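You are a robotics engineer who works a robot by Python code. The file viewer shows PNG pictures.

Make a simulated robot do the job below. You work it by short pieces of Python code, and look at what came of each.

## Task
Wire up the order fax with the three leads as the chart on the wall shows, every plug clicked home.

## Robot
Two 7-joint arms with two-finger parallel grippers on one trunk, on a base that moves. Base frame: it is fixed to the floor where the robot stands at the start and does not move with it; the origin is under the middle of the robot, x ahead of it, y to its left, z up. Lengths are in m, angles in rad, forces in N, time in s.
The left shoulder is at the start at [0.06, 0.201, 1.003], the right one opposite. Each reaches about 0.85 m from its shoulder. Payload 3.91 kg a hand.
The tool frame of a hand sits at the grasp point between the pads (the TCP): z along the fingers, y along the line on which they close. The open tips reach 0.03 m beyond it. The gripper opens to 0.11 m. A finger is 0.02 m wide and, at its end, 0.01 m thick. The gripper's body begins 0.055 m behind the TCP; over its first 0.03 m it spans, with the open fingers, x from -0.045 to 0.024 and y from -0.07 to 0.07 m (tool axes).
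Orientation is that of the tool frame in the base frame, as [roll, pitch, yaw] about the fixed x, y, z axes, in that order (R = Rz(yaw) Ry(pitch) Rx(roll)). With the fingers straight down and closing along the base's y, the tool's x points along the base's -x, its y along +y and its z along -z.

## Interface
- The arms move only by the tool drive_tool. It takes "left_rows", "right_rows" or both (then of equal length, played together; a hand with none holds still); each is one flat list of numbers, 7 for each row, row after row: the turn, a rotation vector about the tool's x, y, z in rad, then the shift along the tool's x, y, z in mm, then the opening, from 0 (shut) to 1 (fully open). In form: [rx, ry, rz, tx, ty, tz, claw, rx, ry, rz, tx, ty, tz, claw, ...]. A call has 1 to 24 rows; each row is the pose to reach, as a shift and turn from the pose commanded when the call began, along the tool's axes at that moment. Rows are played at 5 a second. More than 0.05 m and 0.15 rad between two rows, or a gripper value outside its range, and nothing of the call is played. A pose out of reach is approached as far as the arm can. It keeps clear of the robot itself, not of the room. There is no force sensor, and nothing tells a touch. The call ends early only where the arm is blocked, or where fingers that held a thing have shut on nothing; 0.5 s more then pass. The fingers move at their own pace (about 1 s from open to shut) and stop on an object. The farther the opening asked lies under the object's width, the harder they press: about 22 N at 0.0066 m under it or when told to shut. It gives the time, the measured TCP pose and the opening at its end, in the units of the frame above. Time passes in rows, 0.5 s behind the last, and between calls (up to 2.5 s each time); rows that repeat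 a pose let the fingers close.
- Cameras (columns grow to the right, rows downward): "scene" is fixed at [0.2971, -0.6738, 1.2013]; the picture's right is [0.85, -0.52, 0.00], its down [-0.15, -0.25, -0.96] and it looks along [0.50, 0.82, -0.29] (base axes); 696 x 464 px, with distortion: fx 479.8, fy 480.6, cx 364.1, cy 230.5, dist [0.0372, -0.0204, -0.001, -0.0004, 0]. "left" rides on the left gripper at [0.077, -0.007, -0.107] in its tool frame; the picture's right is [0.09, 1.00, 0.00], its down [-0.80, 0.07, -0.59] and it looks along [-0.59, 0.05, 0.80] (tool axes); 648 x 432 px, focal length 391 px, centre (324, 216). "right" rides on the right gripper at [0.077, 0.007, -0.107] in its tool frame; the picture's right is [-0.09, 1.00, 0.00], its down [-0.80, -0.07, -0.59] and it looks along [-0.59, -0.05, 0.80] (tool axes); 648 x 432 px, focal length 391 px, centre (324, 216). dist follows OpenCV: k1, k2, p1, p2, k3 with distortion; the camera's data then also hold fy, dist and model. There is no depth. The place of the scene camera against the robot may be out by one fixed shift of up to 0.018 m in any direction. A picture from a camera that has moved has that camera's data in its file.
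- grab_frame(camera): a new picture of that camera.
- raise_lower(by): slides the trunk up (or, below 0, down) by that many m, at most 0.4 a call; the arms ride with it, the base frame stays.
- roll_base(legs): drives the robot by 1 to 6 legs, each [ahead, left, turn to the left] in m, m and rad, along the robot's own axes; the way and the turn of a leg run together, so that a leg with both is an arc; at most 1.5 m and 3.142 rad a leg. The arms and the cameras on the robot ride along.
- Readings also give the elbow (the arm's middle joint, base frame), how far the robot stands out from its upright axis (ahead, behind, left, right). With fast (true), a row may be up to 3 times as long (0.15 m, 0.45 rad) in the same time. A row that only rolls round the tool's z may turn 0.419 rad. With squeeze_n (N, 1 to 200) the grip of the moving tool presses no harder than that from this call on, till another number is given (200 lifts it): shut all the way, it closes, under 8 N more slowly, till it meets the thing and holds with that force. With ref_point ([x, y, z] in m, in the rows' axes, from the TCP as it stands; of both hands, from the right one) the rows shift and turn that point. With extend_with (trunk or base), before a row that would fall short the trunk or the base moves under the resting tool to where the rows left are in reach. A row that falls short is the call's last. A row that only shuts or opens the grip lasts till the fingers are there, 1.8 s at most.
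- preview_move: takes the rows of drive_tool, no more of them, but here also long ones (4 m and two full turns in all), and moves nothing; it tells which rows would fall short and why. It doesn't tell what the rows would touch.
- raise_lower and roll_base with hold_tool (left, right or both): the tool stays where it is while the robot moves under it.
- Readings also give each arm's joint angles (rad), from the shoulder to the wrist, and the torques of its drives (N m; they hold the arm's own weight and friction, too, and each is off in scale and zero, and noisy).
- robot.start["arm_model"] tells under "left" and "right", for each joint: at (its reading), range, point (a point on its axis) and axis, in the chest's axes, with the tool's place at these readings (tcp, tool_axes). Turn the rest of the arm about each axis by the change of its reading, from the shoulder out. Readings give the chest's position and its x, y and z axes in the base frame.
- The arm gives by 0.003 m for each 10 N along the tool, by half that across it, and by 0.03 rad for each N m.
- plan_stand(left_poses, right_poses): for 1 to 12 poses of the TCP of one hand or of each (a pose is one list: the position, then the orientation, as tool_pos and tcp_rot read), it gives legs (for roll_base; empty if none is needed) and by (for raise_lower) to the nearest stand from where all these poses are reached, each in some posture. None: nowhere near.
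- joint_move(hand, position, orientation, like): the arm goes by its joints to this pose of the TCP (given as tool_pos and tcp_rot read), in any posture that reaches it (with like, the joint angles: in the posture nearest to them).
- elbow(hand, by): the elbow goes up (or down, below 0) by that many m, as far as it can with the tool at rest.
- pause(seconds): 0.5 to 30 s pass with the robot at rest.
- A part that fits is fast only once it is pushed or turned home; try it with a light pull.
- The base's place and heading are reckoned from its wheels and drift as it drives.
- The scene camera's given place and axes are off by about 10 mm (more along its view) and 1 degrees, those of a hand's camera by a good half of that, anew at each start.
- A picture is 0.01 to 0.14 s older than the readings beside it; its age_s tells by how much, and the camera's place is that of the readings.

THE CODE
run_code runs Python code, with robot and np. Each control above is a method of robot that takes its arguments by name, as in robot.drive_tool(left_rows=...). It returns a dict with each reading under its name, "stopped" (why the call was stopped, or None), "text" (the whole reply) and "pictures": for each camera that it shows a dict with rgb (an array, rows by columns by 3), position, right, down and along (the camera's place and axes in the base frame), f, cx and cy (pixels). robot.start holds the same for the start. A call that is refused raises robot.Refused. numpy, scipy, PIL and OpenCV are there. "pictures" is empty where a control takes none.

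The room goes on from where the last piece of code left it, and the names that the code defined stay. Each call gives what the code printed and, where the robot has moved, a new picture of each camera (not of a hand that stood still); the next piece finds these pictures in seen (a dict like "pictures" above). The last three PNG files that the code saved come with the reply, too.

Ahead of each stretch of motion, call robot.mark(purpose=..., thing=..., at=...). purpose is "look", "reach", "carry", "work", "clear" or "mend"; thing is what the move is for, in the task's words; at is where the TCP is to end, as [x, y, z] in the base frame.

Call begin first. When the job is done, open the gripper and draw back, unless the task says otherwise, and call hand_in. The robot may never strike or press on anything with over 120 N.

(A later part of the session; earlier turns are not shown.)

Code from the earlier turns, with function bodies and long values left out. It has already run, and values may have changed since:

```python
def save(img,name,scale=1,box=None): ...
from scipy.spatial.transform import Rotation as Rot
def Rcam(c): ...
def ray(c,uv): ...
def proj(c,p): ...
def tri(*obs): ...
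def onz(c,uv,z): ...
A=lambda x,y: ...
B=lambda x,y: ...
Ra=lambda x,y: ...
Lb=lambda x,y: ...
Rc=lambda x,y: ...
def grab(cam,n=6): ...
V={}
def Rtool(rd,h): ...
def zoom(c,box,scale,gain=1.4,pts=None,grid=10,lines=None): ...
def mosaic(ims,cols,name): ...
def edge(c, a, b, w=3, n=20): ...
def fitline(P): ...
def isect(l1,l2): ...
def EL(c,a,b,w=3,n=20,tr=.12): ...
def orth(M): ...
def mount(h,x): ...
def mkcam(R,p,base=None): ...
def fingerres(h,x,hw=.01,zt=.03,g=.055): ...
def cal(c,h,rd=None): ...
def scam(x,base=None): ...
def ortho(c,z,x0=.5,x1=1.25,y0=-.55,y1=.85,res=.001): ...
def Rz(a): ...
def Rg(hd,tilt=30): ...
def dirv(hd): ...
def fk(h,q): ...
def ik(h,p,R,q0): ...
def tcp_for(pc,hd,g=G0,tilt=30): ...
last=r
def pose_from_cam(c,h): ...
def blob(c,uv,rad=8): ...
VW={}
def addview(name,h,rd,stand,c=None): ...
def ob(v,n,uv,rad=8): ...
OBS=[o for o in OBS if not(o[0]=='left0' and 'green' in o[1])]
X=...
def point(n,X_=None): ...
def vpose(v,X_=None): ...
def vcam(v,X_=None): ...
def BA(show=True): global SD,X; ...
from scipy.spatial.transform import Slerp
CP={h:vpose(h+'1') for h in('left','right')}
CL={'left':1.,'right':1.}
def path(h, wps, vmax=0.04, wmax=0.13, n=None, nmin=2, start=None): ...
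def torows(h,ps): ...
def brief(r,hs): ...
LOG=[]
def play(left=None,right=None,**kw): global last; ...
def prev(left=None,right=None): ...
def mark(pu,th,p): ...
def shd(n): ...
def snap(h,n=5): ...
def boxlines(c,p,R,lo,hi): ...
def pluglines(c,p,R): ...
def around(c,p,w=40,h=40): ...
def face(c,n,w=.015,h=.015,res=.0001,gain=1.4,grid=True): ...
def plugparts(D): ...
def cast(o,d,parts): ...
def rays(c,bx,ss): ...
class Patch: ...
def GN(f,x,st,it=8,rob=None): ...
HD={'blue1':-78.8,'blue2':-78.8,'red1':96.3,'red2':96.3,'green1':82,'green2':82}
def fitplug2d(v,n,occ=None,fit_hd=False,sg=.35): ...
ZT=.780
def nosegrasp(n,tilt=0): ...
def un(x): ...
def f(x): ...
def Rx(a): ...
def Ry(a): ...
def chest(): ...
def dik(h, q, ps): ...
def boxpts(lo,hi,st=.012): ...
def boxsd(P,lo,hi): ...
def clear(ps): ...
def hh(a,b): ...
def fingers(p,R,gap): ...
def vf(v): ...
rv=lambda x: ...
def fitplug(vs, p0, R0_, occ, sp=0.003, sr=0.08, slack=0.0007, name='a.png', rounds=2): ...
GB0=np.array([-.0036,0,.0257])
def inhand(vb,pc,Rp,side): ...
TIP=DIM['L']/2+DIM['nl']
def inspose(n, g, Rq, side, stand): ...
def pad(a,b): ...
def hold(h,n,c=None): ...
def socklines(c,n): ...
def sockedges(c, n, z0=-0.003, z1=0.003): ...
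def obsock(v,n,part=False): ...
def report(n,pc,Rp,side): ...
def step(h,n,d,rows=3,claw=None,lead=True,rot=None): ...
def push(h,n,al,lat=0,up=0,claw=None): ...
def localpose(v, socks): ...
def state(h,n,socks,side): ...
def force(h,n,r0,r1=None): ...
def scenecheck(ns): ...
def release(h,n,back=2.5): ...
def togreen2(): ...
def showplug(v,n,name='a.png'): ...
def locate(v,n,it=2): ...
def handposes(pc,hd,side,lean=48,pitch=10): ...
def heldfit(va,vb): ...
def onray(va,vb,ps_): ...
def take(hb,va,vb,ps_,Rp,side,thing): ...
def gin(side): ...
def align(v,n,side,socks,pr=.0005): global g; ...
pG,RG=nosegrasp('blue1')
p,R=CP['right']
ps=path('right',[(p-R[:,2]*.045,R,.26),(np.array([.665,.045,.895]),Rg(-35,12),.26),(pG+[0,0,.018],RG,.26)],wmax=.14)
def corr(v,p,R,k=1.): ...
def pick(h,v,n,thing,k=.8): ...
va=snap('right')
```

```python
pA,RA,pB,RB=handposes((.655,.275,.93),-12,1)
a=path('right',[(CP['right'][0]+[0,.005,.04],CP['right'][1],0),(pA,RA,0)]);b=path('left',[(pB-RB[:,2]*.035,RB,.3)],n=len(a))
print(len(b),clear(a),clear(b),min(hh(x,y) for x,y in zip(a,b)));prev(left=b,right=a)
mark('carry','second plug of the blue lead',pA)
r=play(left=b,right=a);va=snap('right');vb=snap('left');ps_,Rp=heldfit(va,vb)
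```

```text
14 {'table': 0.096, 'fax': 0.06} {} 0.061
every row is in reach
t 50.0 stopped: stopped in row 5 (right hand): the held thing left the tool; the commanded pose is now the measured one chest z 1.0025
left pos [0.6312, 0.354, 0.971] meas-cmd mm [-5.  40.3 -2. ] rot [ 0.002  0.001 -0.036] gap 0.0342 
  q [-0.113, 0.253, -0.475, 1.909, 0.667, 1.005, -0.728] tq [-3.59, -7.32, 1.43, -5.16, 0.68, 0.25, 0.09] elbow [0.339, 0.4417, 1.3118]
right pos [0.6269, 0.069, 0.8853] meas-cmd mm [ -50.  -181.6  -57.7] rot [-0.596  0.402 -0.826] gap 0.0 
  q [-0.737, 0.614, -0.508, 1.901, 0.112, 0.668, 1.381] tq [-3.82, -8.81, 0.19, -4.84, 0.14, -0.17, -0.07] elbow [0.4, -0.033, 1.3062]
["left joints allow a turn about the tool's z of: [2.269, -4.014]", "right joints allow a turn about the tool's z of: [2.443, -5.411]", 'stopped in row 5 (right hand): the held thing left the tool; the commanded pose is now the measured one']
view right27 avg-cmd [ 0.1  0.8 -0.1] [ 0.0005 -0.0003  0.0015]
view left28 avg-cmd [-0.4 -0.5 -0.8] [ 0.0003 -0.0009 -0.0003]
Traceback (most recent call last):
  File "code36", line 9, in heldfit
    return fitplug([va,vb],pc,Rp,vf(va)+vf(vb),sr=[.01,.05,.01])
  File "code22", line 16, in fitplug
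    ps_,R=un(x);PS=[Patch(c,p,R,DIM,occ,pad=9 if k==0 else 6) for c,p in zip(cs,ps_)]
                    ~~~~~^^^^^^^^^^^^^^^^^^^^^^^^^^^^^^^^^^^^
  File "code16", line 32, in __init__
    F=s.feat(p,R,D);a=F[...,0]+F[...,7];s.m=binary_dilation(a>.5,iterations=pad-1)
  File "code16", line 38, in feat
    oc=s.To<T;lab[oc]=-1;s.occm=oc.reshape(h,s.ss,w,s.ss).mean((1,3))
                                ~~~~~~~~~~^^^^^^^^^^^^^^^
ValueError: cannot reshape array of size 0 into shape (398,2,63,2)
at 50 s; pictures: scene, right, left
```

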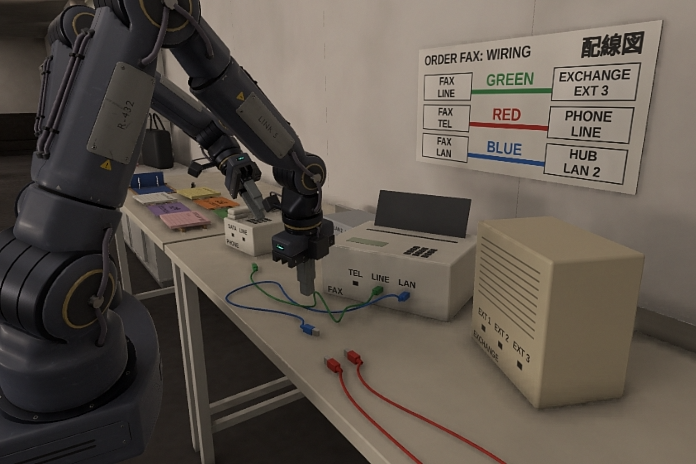

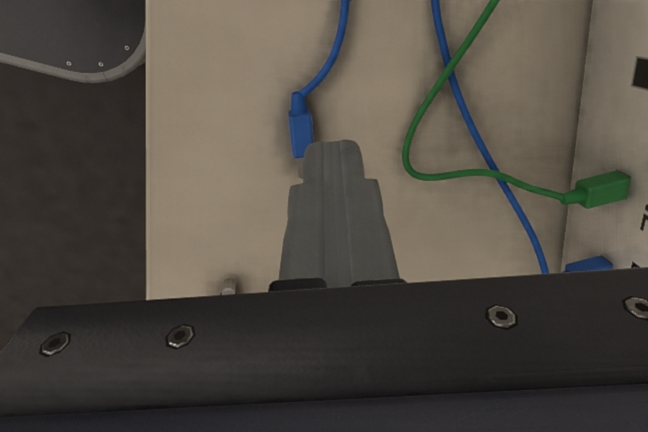

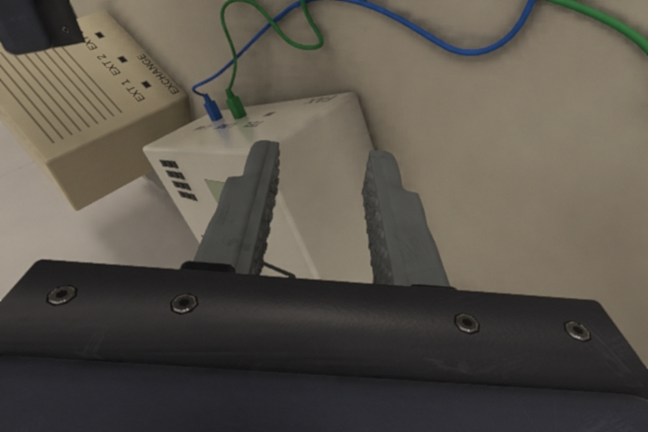

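```python
c=scam(X['scene'],grab('scene',6));Sx=c
mosaic([zoom(c,(285,305,335,345),14,1.6),zoom(V[va],(265,80,345,195),6)],2,'a.png')
mosaic([zoom(V[v],(295,120,375,200),6,2.6) for v in('right3','right4','right26')]+[zoom(V[v],(285,120,365,200),6,2.6) for v in('left15','left16')],3,'b.png')
for l in LOG[-3:]: print(l['time'],l['right_finger_gap'],l['right_joint torques'])
```

```text
46.9 0.029 [-3.99, -10.83, -0.47, -3.84, 0.09, -0.19, -0.07]
48.8 0.0072 [-4.53, -11.06, -0.69, -3.72, 0.04, -0.18, -0.02]
50.0 0.0 [-3.82, -8.81, 0.19, -4.84, 0.14, -0.17, -0.07]
at 50 s; pictures: a.png, b.png
```

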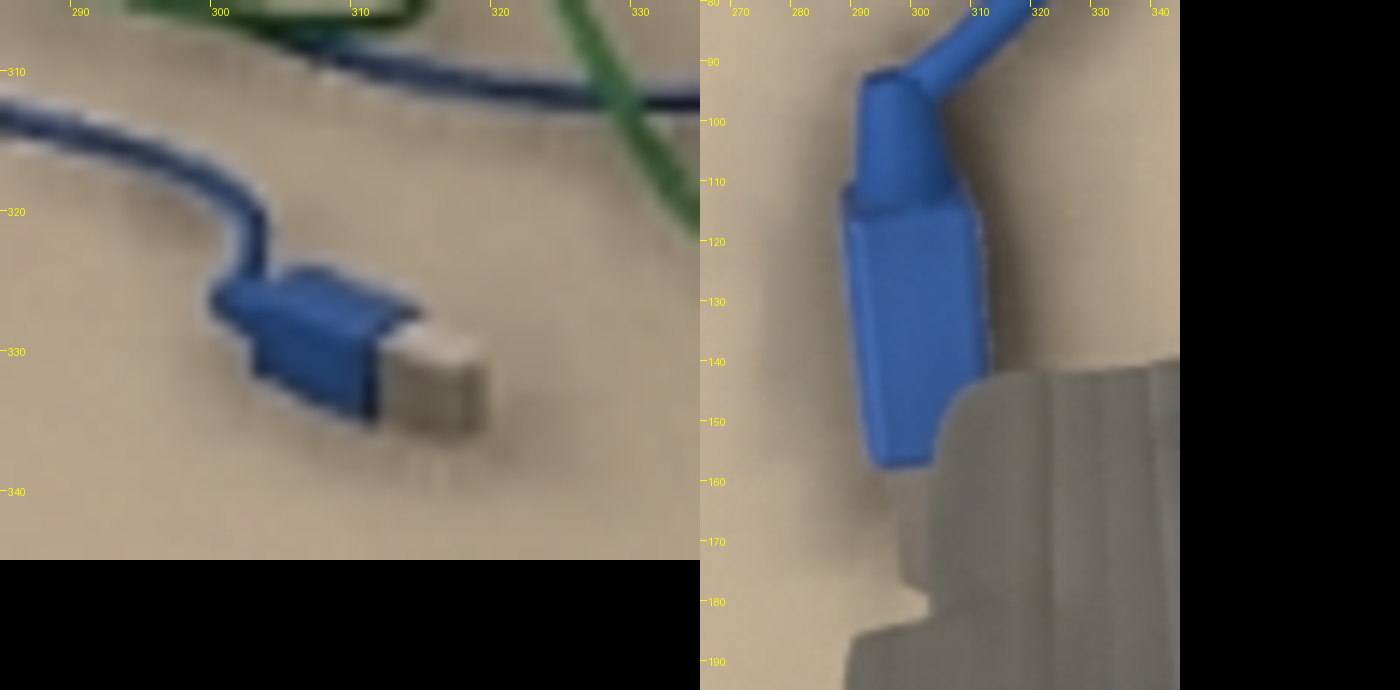

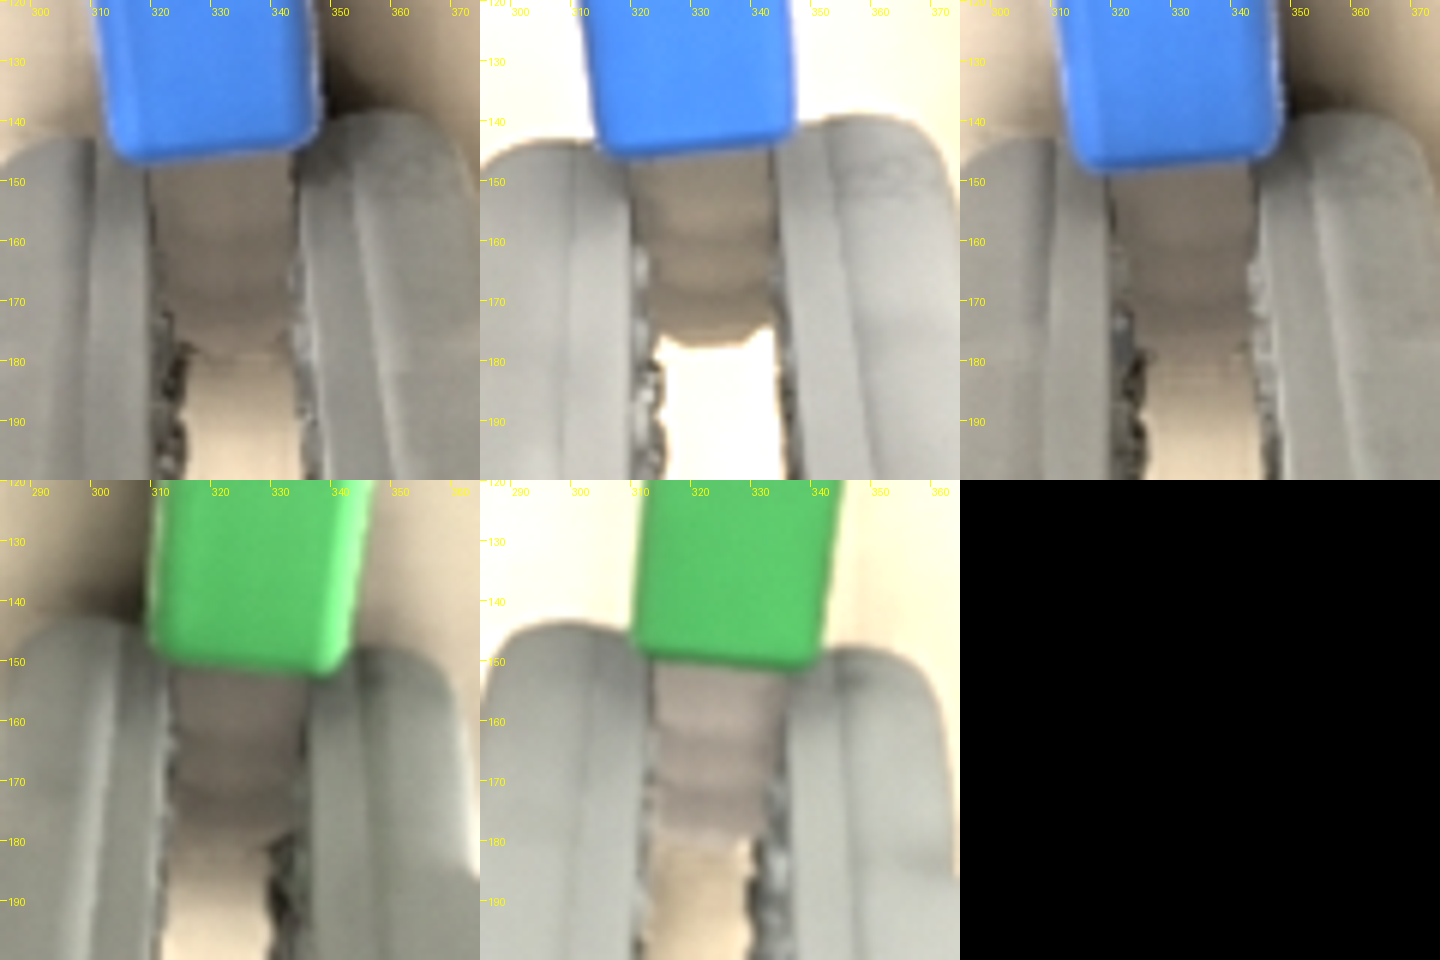

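```python
X['blue1']=onz(vcam(va),(300.5,134.5),X['zp'][0])[:2];HD['blue1']=-73;print(X['blue1']);locate(va,'blue1',3);showplug(va,'blue1');scenecheck(['blue1']);print(point('blue1'),CP['right'][0],X['zp'])
```

```text
[0.6257 0.0621]
blue1 moved [0.2 0.7 0. ] hd -69.7 rms 0.56
blue1 [0.9 1.4] -1.3 0.58
[0.6259 0.0628 0.7858] [0.6269 0.069  0.8853] [0.7858]
at 50 s; pictures: a.png
```

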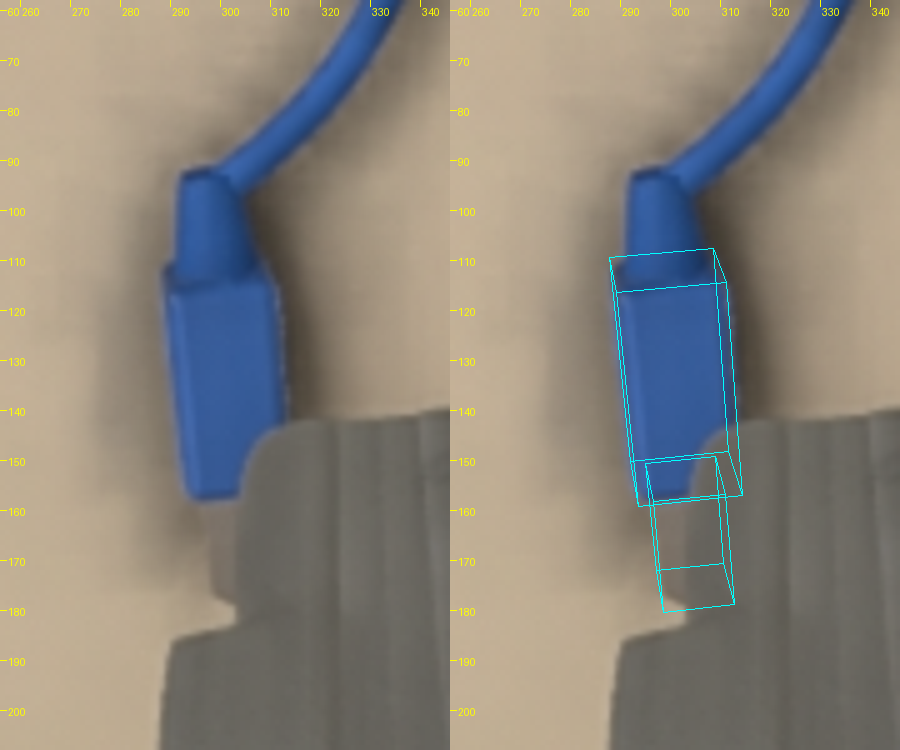

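```python
NF=.0226
def nosegrasp(n,tilt=0):
    R=Rg(HD[n],tilt);tip=point(n)+dirv(HD[n])*NF;tip[2]=ZT+.0018;return tip-R[:,2]*.03,R
CP['right']=vpose(va);CP['left']=vpose(vb);CL['right']=.26;CL['left']=.3
pG,RG=nosegrasp('blue1');ps=path('right',[(pG+[0,0,.02],RG,.26)],n=4)
mark('mend','second plug of the blue lead',pG);r=play(right=ps);va=snap('right');locate(va,'blue1');showplug(va,'blue1')
```

```text
t 51.4 stopped: None chest z 1.0025
right pos [0.6336, 0.0433, 0.8318] meas-cmd mm [-0.1  1.7 -0. ] rot [0.004 0.001 0.003] gap 0.0291 
  q [-0.698, 0.792, -0.553, 1.84, 0.079, 0.688, 1.414] tq [-5.02, -11.44, -0.58, -3.67, 0.02, -0.18, 0.0] elbow [0.4392, 0.0034, 1.2787]
["right joints allow a turn about the tool's z of: [2.443, -5.236]"]
view right29 avg-cmd [0.9 1.9 0.3] [0.0036 0.0006 0.0039]
blue1 moved [0.2 1.1 0. ] hd -69.5 rms 0.53
at 51 s; pictures: scene, right, a.png
```

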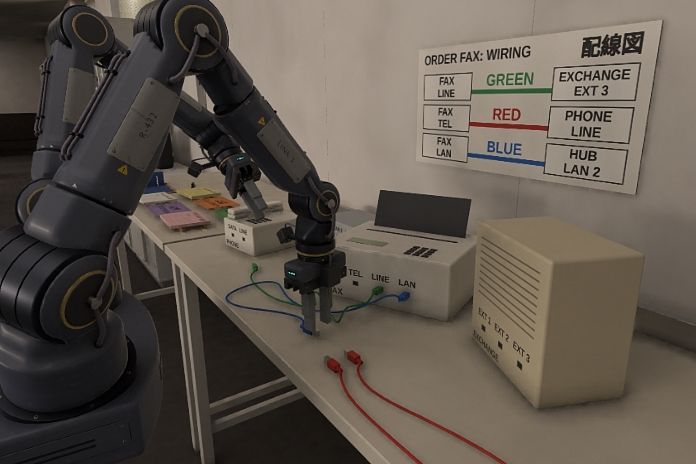

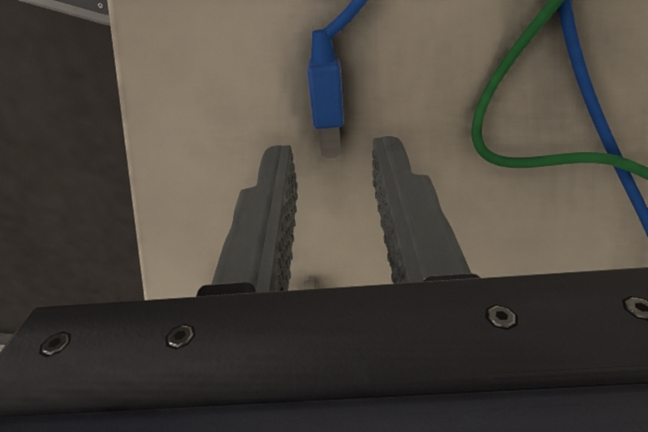

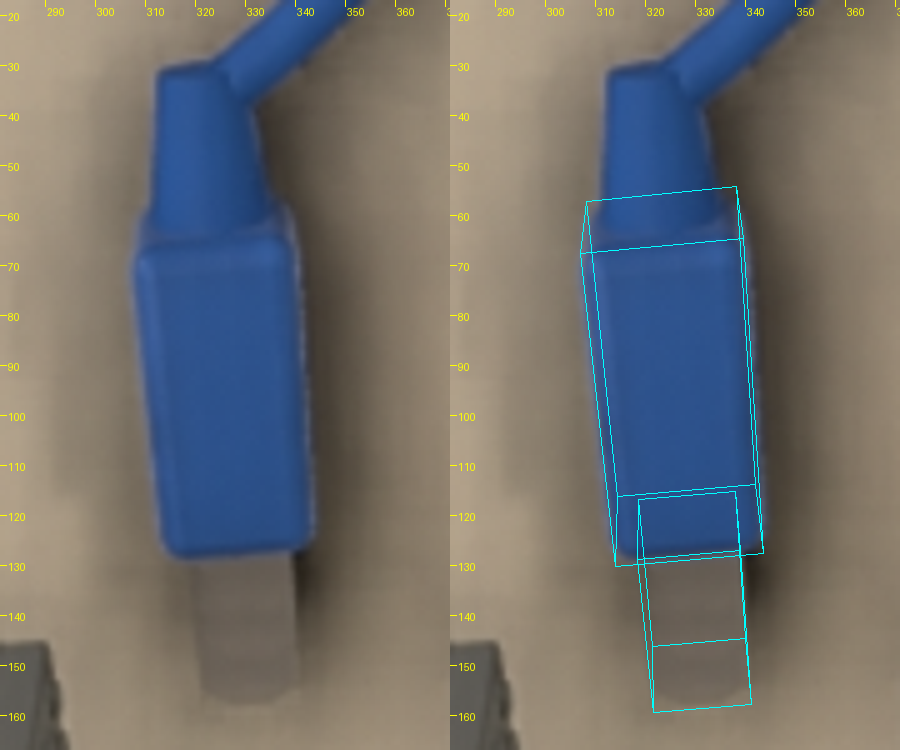

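```python
def pick(h,v,n,thing,k=.8,pu='reach'):
    p,R=nosegrasp(n);p,R=corr(v,p,R,k);ps=path(h,[(p,R,CL[h])],vmax=.015);ps.append((p,R,0.));mark(pu,thing,p);return play(**{h:ps})
def gripA(v,n):
    locate(v,n);pa,Ra_=vpose(v);print('plug in A',(Rz(np.radians(HD[n])).T@(pa-point(n))*1000).round(1));showplug(v,n)
r=pick('right',va,'blue1','second plug of the blue lead',.7,'mend');va=snap('right');gripA(va,'blue1')
```

```text
t 53.2 stopped: None chest z 1.0025
right pos [0.6341, 0.0437, 0.8116] meas-cmd mm [0.7 2.2 0. ] rot [ 0.004  0.002 -0.   ] gap 0.0071 
  q [-0.67, 0.838, -0.536, 1.845, 0.093, 0.635, 1.401] tq [-4.67, -11.35, -0.58, -3.72, 0.06, -0.12, -0.03] elbow [0.4533, 0.0065, 1.266]
["right joints allow a turn about the tool's z of: [2.443, -5.411]"]
view right30 avg-cmd [ 0.1  2.4 -0.4] [0.0023 0.0017 0.0005]
blue1 moved [-0.6  0.9  0. ] hd -69.2 rms 0.53
plug in A [22.4  0.  25.4]
at 53 s; pictures: scene, right, a.png
```

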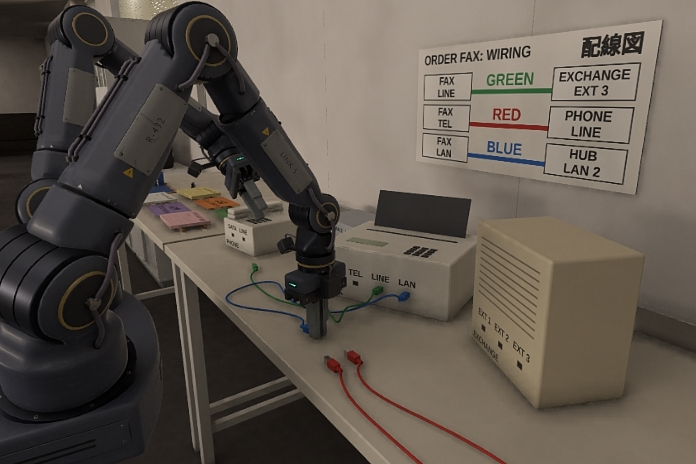

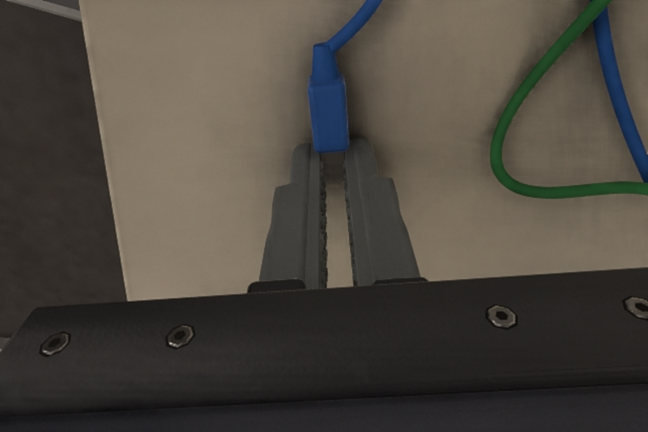

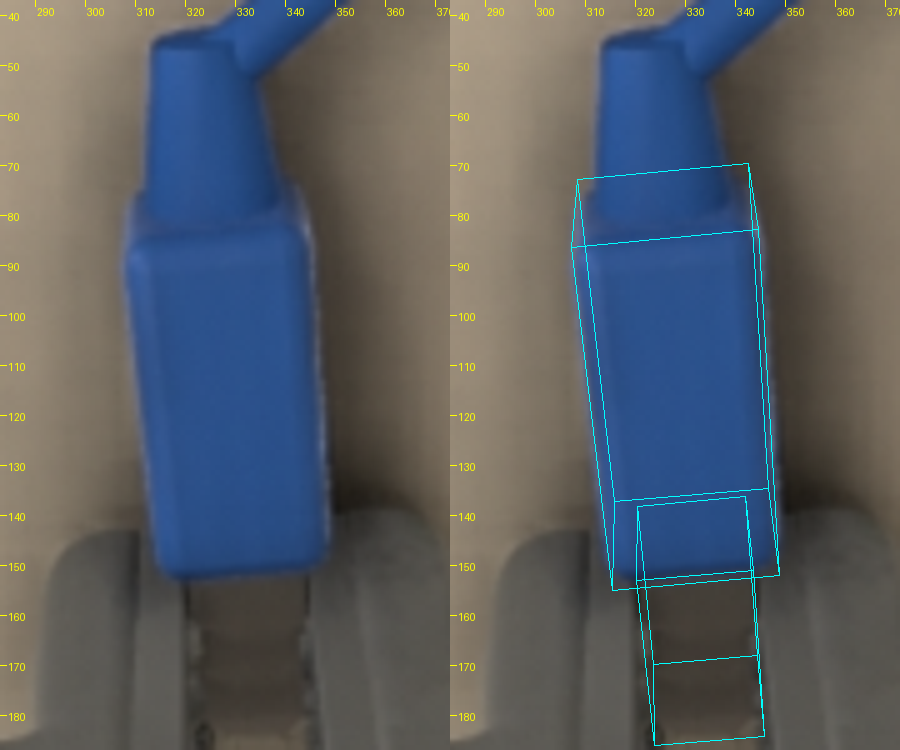

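```python
def lift(h,pA,RA,vmax=.03,via=()):
    p,R=CP[h];a=[(p+[0,0,z],R,0.) for z in(.004,.012)]
    return a+path(h,[(p+[0,0,.05],R,0.)]+list(via)+[(pA,RA,0)],start=a[-1][:2],vmax=vmax,wmax=.11)
pA,RA,pB,RB=handposes((.655,.275,.925),-12,1)
a=lift('right',pA,RA);b=path('left',[(pB-RB[:,2]*.035,RB,.3)],n=len(a))
print(len(b),clear(a),clear(b),min(hh(x,y) for x,y in zip(a,b)))
mark('carry','second plug of the blue lead',pA)
r=play(left=b,right=a);va=snap('right');vb=snap('left')
def heldfit(va,vb):
    pa,Ra_=vpose(va);Rp=Ra_@Rg(0,0).T;pc=pa-Rp@[.023,0,.0255]
    return fitplug([va,vb],pc,Rp,vf(va)+vf(vb),sr=[.01,.05,.01])
if not r['stopped']: ps_,Rp=heldfit(va,vb)
```

```text
17 {'table': 0.086, 'fax': 0.056} {} 0.061
t 57.2 stopped: None chest z 1.0025
left pos [0.637, 0.3143, 0.9674] meas-cmd mm [ 0.8  0.6 -0.6] rot [0.002 0.004 0.001] gap 0.0342 
  q [-0.19, 0.257, -0.429, 1.962, 0.7, 0.883, -0.644] tq [-3.35, -7.27, 1.54, -5.5, 0.56, 0.31, 0.1] elbow [0.34, 0.439, 1.3134]
right pos [0.6764, 0.252, 0.9368] meas-cmd mm [-0.5  1.4 -1.2] rot [ 0.003 -0.    -0.004] gap 0.0071 
  q [-0.223, 0.787, 0.262, 1.634, 0.508, 0.557, 0.255] tq [-5.64, -13.93, 3.05, -4.91, 0.43, -0.05, 0.02] elbow [0.4893, -0.0951, 1.2428]
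["left joints allow a turn about the tool's z of: [2.443, -3.84]", "right joints allow a turn about the tool's z of: [3.142, -4.363]"]
view right31 avg-cmd [-1.3  1.5 -0.8] [ 0.0028 -0.0016 -0.004 ]
view left32 avg-cmd [ 0.7 -0.1 -0. ] [ 0.0009  0.0027 -0.0006]
fit dp [ 1.16 -0.98 -0.32] drot deg [ 0.7 -0.4 -0.1] slack [ 1.07 -0.45 -0.95 -0.03] sd [0.09 0.18 0.1 ] [0.2 0.2 0.1] rms 0.77
at 57 s; pictures: scene, right, left, a.png
```

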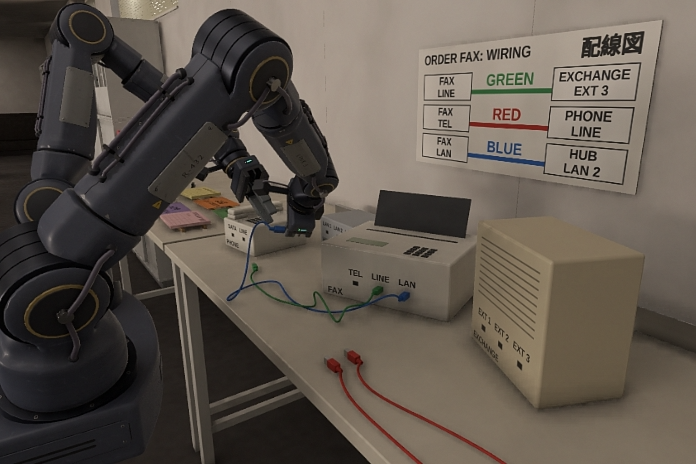

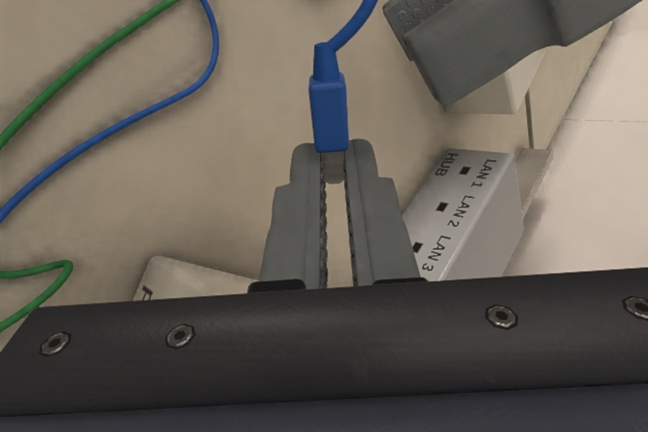

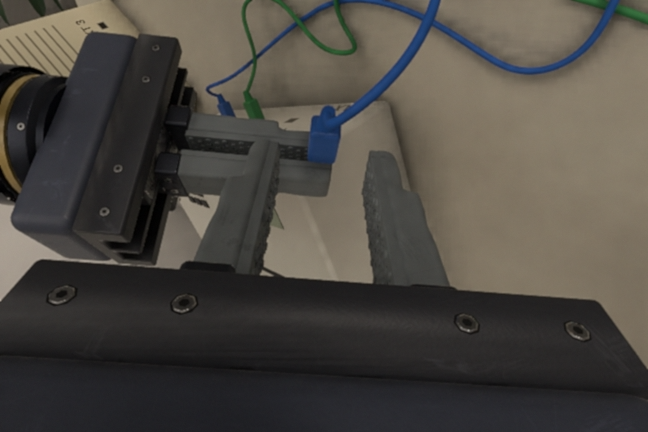

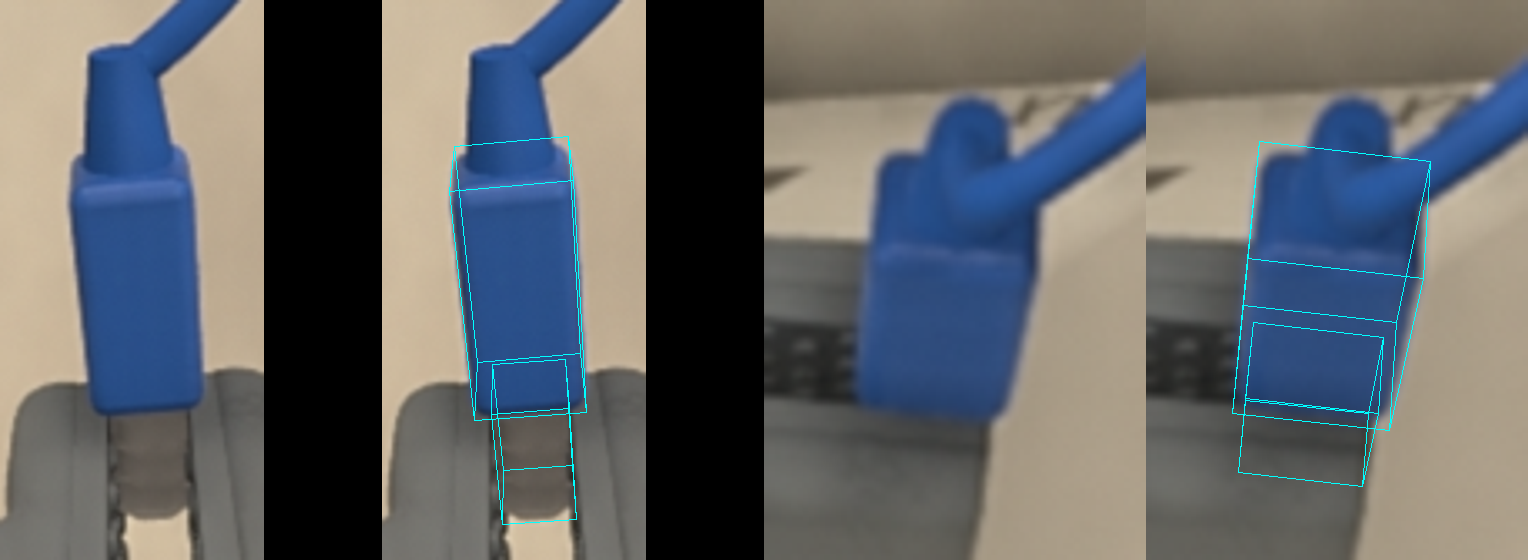

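```python
ob(va,'LAN1',(465.5,170.5),9);ob(va,'LAN2',(442.5,207),10);vh=va
def take(hb,va,vb,ps_,Rp,side,thing):
    pc=onray(va,vb,ps_);RB=Rp@Rx(-side*90)@Rg(0,30);p,R=corr(vb,pc-RB@GB0,RB,.8)
    pa,Ra_=vpose(va);print('in A',Rp.T@(pa-pc)*1000)
    ps=path(hb,[(p,R,.24)],vmax=.02);ps.append((p,R,0.));mark('reach',thing,p);play(**{hb:ps});return pc
Rp=Rp@Rx(-.5)
pc=take('left',va,vb,ps_,Rp,1,'second plug of the blue lead');va=snap('right');vb=snap('left')
ps_,Rp2=fitplug([va,vb],pc,Rp,vf(va)+vf(vb),sp=.0003,sr=.005)
g,Rq=inhand(vb,onray(va,vb,ps_),Rp2,1);Rq=gin(1);BA(['hub'])
```

```text
tri gap [0.0002, 0.0002]
in A [23.0257  0.299  24.6855]
t 59.1 stopped: None chest z 1.0025
left pos [0.6444, 0.2927, 0.945] meas-cmd mm [0.2 1.1 2.5] rot [-0.002  0.001 -0.001] gap 0.0131 
  q [-0.182, 0.335, -0.386, 1.979, 0.78, 0.805, -0.717] tq [-4.32, -8.55, 1.67, -4.98, 0.56, 0.42, 0.13] elbow [0.3654, 0.429, 1.3114]
["left joints allow a turn about the tool's z of: [2.443, -4.014]"]
view right33 avg-cmd [-1.2  1.2 -0.6] [ 0.0026 -0.0016 -0.0039]
view left34 avg-cmd [0.7 1.2 2.4] [-0.0015 -0.0001 -0.0026]
fit dp [ 0.39 -0.01 -0.4 ] drot deg [ 0.1  0.6 -0.2] slack [ 0.26  0.26 -0.99  0.3 ] sd [0.1  0.15 0.13] [0.2 0.2 0.1] rms 0.71
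tri gap [0.0001, 0.0001]
in hand [-3.3988  0.1505 28.0211] [ 0.108   0.7416 -0.1353]
hub [0.8973 0.4734 0.0882] [0.0007 0.0009 0.0068]
chi2 47.905638535260394 98
at 59 s; pictures: scene, left, a.png
```

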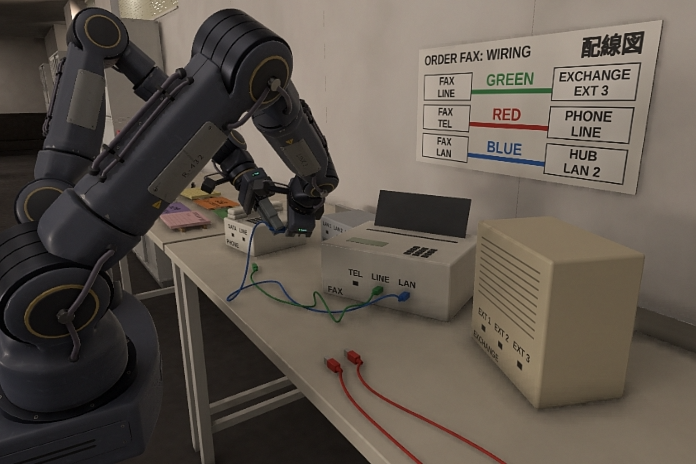

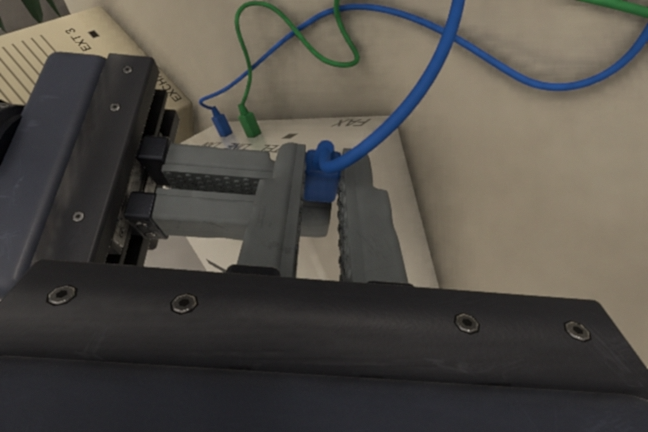

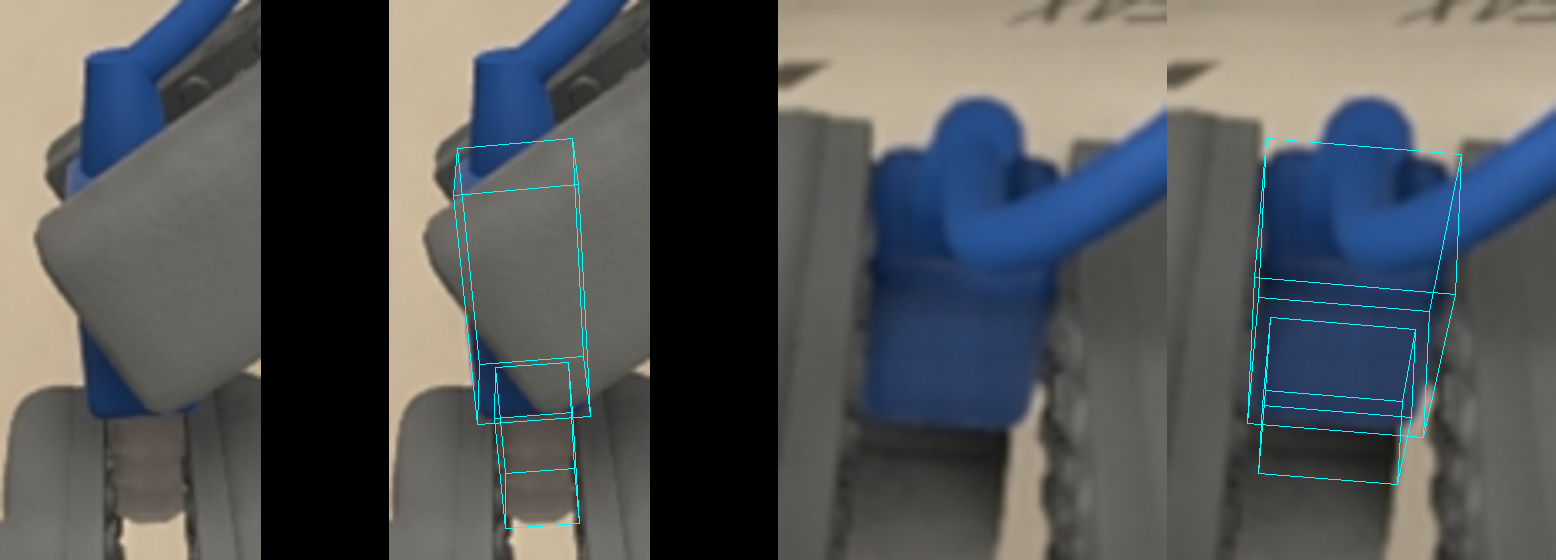

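```python
n='LAN2';pI,RI=inspose(n,g,Rq,1,.006);d=dirv(shd(n))
mark('carry','second plug of the blue lead to HUB LAN 2',pI)
r=play(right=hold('right',1,.25));assert r['right_finger_gap']>.02
pa,Ra_=CP['right'];RBn=handposes((0,0,0),25,-1)[3]
a=path('right',[(pa-Ra_[:,2]*.04+Rp[:,0]*.004,Ra_,.28),(np.array([.645,.12,.98]),RBn,.3)])
pb,Rb=CP['left'];Rm=Slerp([0,1],Rot.from_matrix([Rb,RI]))(.75).as_matrix()
b=hold('left',3)+path('left',[(np.array([.75,.395,.93]),Rm,0),(pI-d*.03+[0,0,.01],RI,0),(pI-d*.006,RI,0)],vmax=.035)+[(pI,RI,0)]
a,b=pad(a,b);print(len(a),clear(a),clear(b),min(hh(x,y) for x,y in zip(a,b)));assert min(clear(b).values())>.015
prev(left=b,right=a)
r=play(left=b,right=a);vb=snap('left')
```

```text
t 59.9 stopped: None chest z 1.0025
right pos [0.6757, 0.2516, 0.9358] meas-cmd mm [-1.2  1.  -2.2] rot [ 0.002 -0.001 -0.006] gap 0.0282 
  q [-0.222, 0.789, 0.262, 1.632, 0.508, 0.559, 0.253] tq [-5.4, -13.4, 3.23, -4.65, 0.51, -0.13, 0.01] elbow [0.4903, -0.0973, 1.2426]
["right joints allow a turn about the tool's z of: [3.142, -4.363]"]
15 {'fax': 0.066} {'table': 0.092, 'ph': 0.042, 'hub': 0.061} 0.04
every row is in reach
t 63.4 stopped: None chest z 1.0028
left pos [0.8502, 0.468, 0.8442] meas-cmd mm [ 0.7 -1.1  0.9] rot [ 0.001  0.001 -0.001] gap 0.0131 
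  q [-0.136, 0.88, -0.595, 1.368, 0.442, 0.403, -0.489] tq [-6.29, -15.88, -0.68, -5.75, 0.1, -0.56, 0.05] elbow [0.5133, 0.3811, 1.2177]
right pos [0.6453, 0.1222, 0.9796] meas-cmd mm [ 0.3  2.2 -0.4] rot [ 0.001  0.004 -0.001] gap 0.0339 
  q [0.028, 0.449, 0.326, 1.852, 0.367, 0.689, -0.206] tq [-4.08, -10.09, 2.76, -5.03, 0.56, -0.16, 0.0] elbow [0.3998, -0.1714, 1.2878]
["left joints allow a turn about the tool's z of: [3.491, -3.84]", "right joints allow a turn about the tool's z of: [3.665, -4.014]"]
view left35 avg-cmd [ 1.4 -0.5  0.4] [ 0.0006  0.001  -0.0009]
at 63 s; pictures: scene, right, left
```

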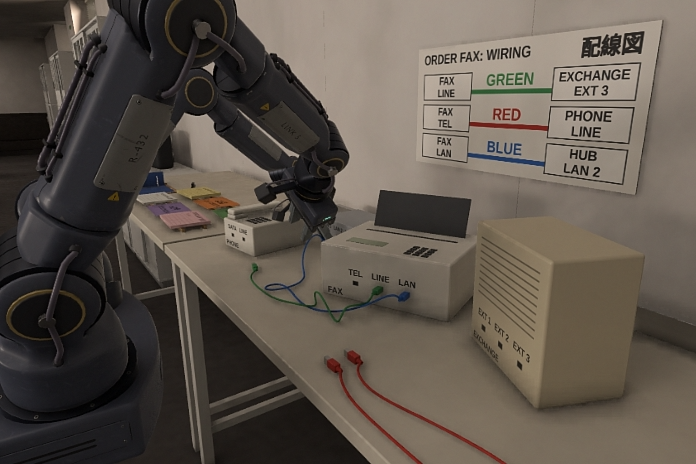

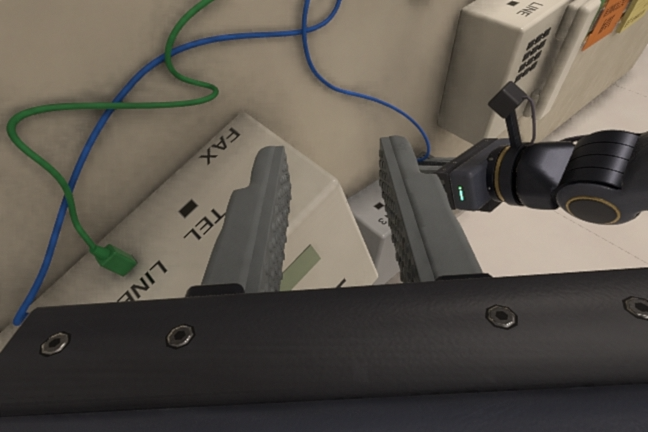

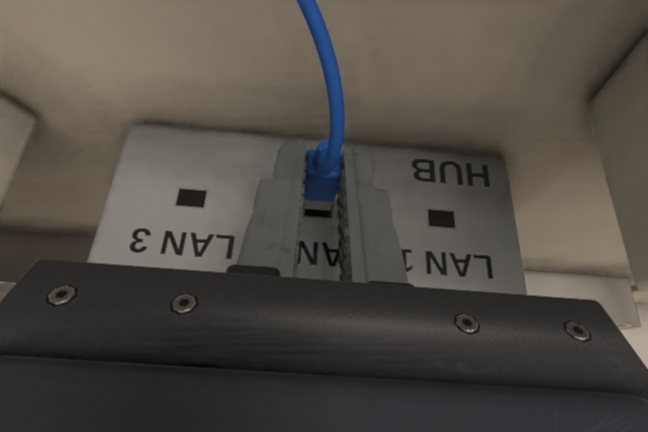

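```python
align(vb,'LAN2',1,['LAN1','LAN3']);free=LOG[-1]
```

```text
left35 LAN1 off y,z -0.76 0.47 size 12.54 8.56
left35 LAN3 off y,z 0.41 0.42 size 12.55 8.53
sp [0.0597] [0.0001]
zs [0.8207] [0.0003]
hub [0.8982 0.4736 0.0879] [0.0005 0.0005 0.0042]
vleft35 [-0.0002  0.      0.0003 -0.0006  0.0001  0.0002] [0.0016 0.0018 0.0017 0.0004 0.0004 0.0002]
chi2 52.04082851823114 102
fit dp [0.   0.14 0.33] drot deg [ 0.   0.  -0.1] slack [-0.  0.] sd [0.03 0.06 0.08] [0.2 0.2 0.1] rms 0.67
g [-3.4709 -0.1815 27.8979]
tip vs socket (along,left,up) mm [-6.16 -0.9   0.72] rot deg [ 0.03  0.06 -0.02]
at 63 s; pictures: b.png
```

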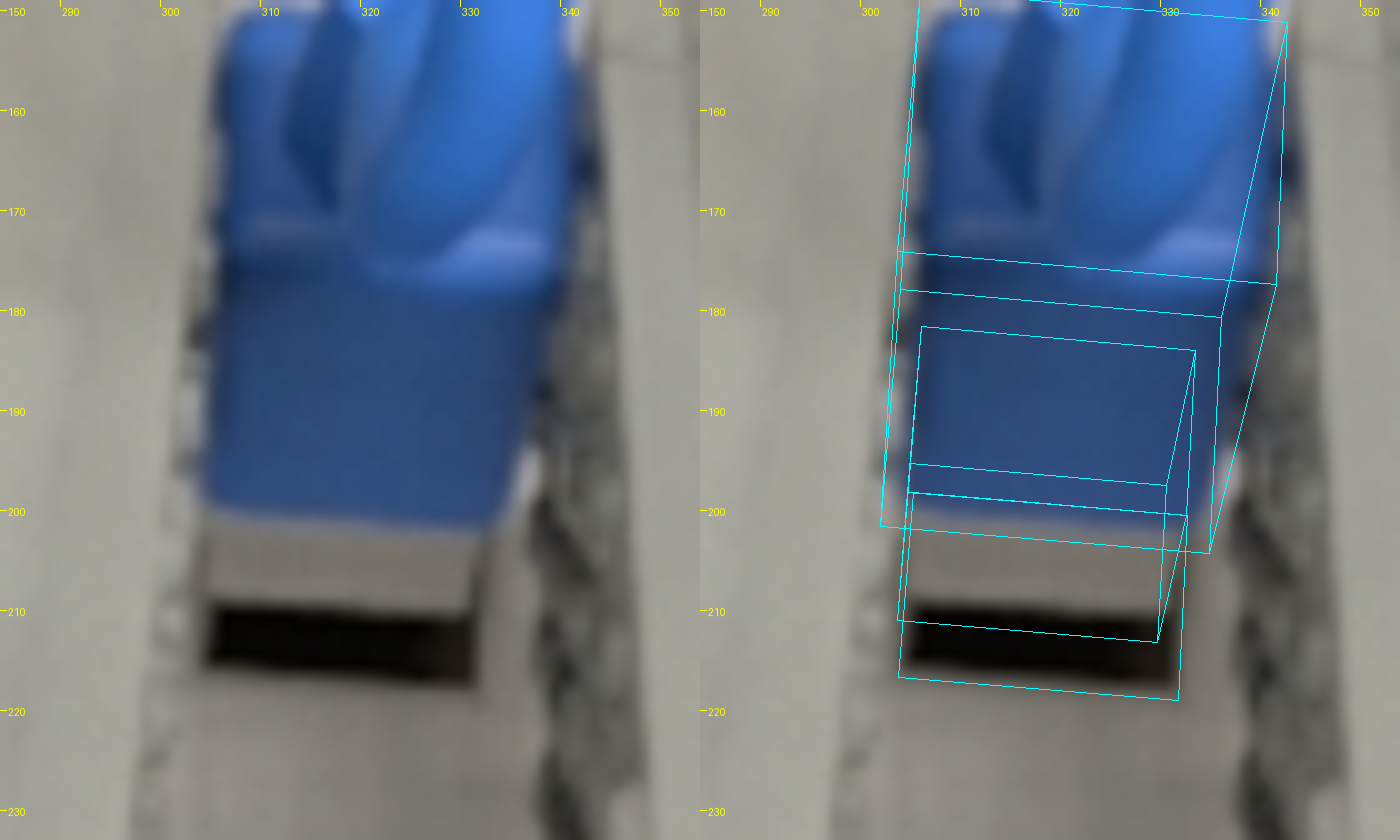

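```python
g[1]=.0001
mark('work','plug of the blue lead into HUB LAN 2',inspose('LAN2',g,Rq,1,-.0135)[0])
r=push('left','LAN2',[2.5,5.5,9],.5,-.7);vb=state('left','LAN2',['LAN1','LAN3'],1);F=force('left','LAN2',free)
if F[0]<5:
    free=LOG[-1];pb,Rb=vpose(vb);dep=(pb+Rb@g+(Rb@Rq)[:,0]*TIP-point('LAN2'))@dirv(shd('LAN2'))*1000
    r=push('left','LAN2',np.linspace(0,17.3-dep,5)[1:]);vb=state('left','LAN2',['LAN1','LAN3'],1);F=force('left','LAN2',free)
```

```text
t 64.2 stopped: None chest z 1.0029
left pos [0.8585, 0.4704, 0.8435] meas-cmd mm [0.1 0.  0.9] rot [-0.001  0.002 -0.001] gap 0.0131 
  q [-0.124, 0.899, -0.595, 1.325, 0.442, 0.426, -0.482] tq [-6.54, -14.97, -1.27, -6.35, 0.05, -0.66, 0.15] elbow [0.5169, 0.3839, 1.2133]
["left joints allow a turn about the tool's z of: [3.491, -3.84]"]
view left36 avg-cmd [0.5 0.2 1.5] [-0.0003  0.0004 -0.0027]
left36 adj [-0.0007  0.0003  0.0006 -0.0008  0.0003 -0.0005] chi2 2.8
tip vs socket (along,left,up) mm [1.86 0.72 0.46] rot deg [-0.06  0.04 -0.11]
actual-cmd in socket frame [-0.23  0.47  1.01]
force (along,left,up) N [ 1.3  0.4 -0.9]
t 65.5 stopped: None chest z 1.0029
left pos [0.8728, 0.4714, 0.8447] meas-cmd mm [-1.  -0.3  2.1] rot [-0.001  0.002 -0.001] gap 0.013 
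  q [-0.113, 0.937, -0.602, 1.25, 0.438, 0.466, -0.459] tq [-6.57, -15.44, -0.63, -5.94, 0.17, -0.86, 0.05] elbow [0.5269, 0.3808, 1.1998]
["left joints allow a turn about the tool's z of: [3.491, -3.84]"]
view left37 avg-cmd [-0.6  0.2  1.1] [-0.0008  0.001  -0.0002]
code26:12: RuntimeWarning: invalid value encountered in scalar divide
  out.append(sg*(e+(w@tm)/w.sum()))
Traceback (most recent call last):
  File "code55", line 7, in <module>
    r=push('left','LAN2',np.linspace(0,17.3-dep,5)[1:]);vb=state('left','LAN2',['LAN1','LAN3'],1);F=force('left','LAN2',free)
                                                           ~~~~~^^^^^^^^^^^^^^^^^^^^^^^^^^^^^^^^^
  File "code29", line 19, in state
    v=snap(h);localpose(v,socks);pb,Rb=vpose(v);report(n,pb+Rb@g,Rb@Rq,side)
              ~~~~~~~~~^^^^^^^^^
  File "code29", line 16, in localpose
    X['v'+v]=least_squares(f,X['v'+v]+1e-4,method='lm').x
             ~~~~~~~~~~~~~^^^^^^^^^^^^^^^^^^^^^^^^^^^^^
ValueError: Residuals are not finite in the initial point.
at 65 s; pictures: scene, left, b.png
```

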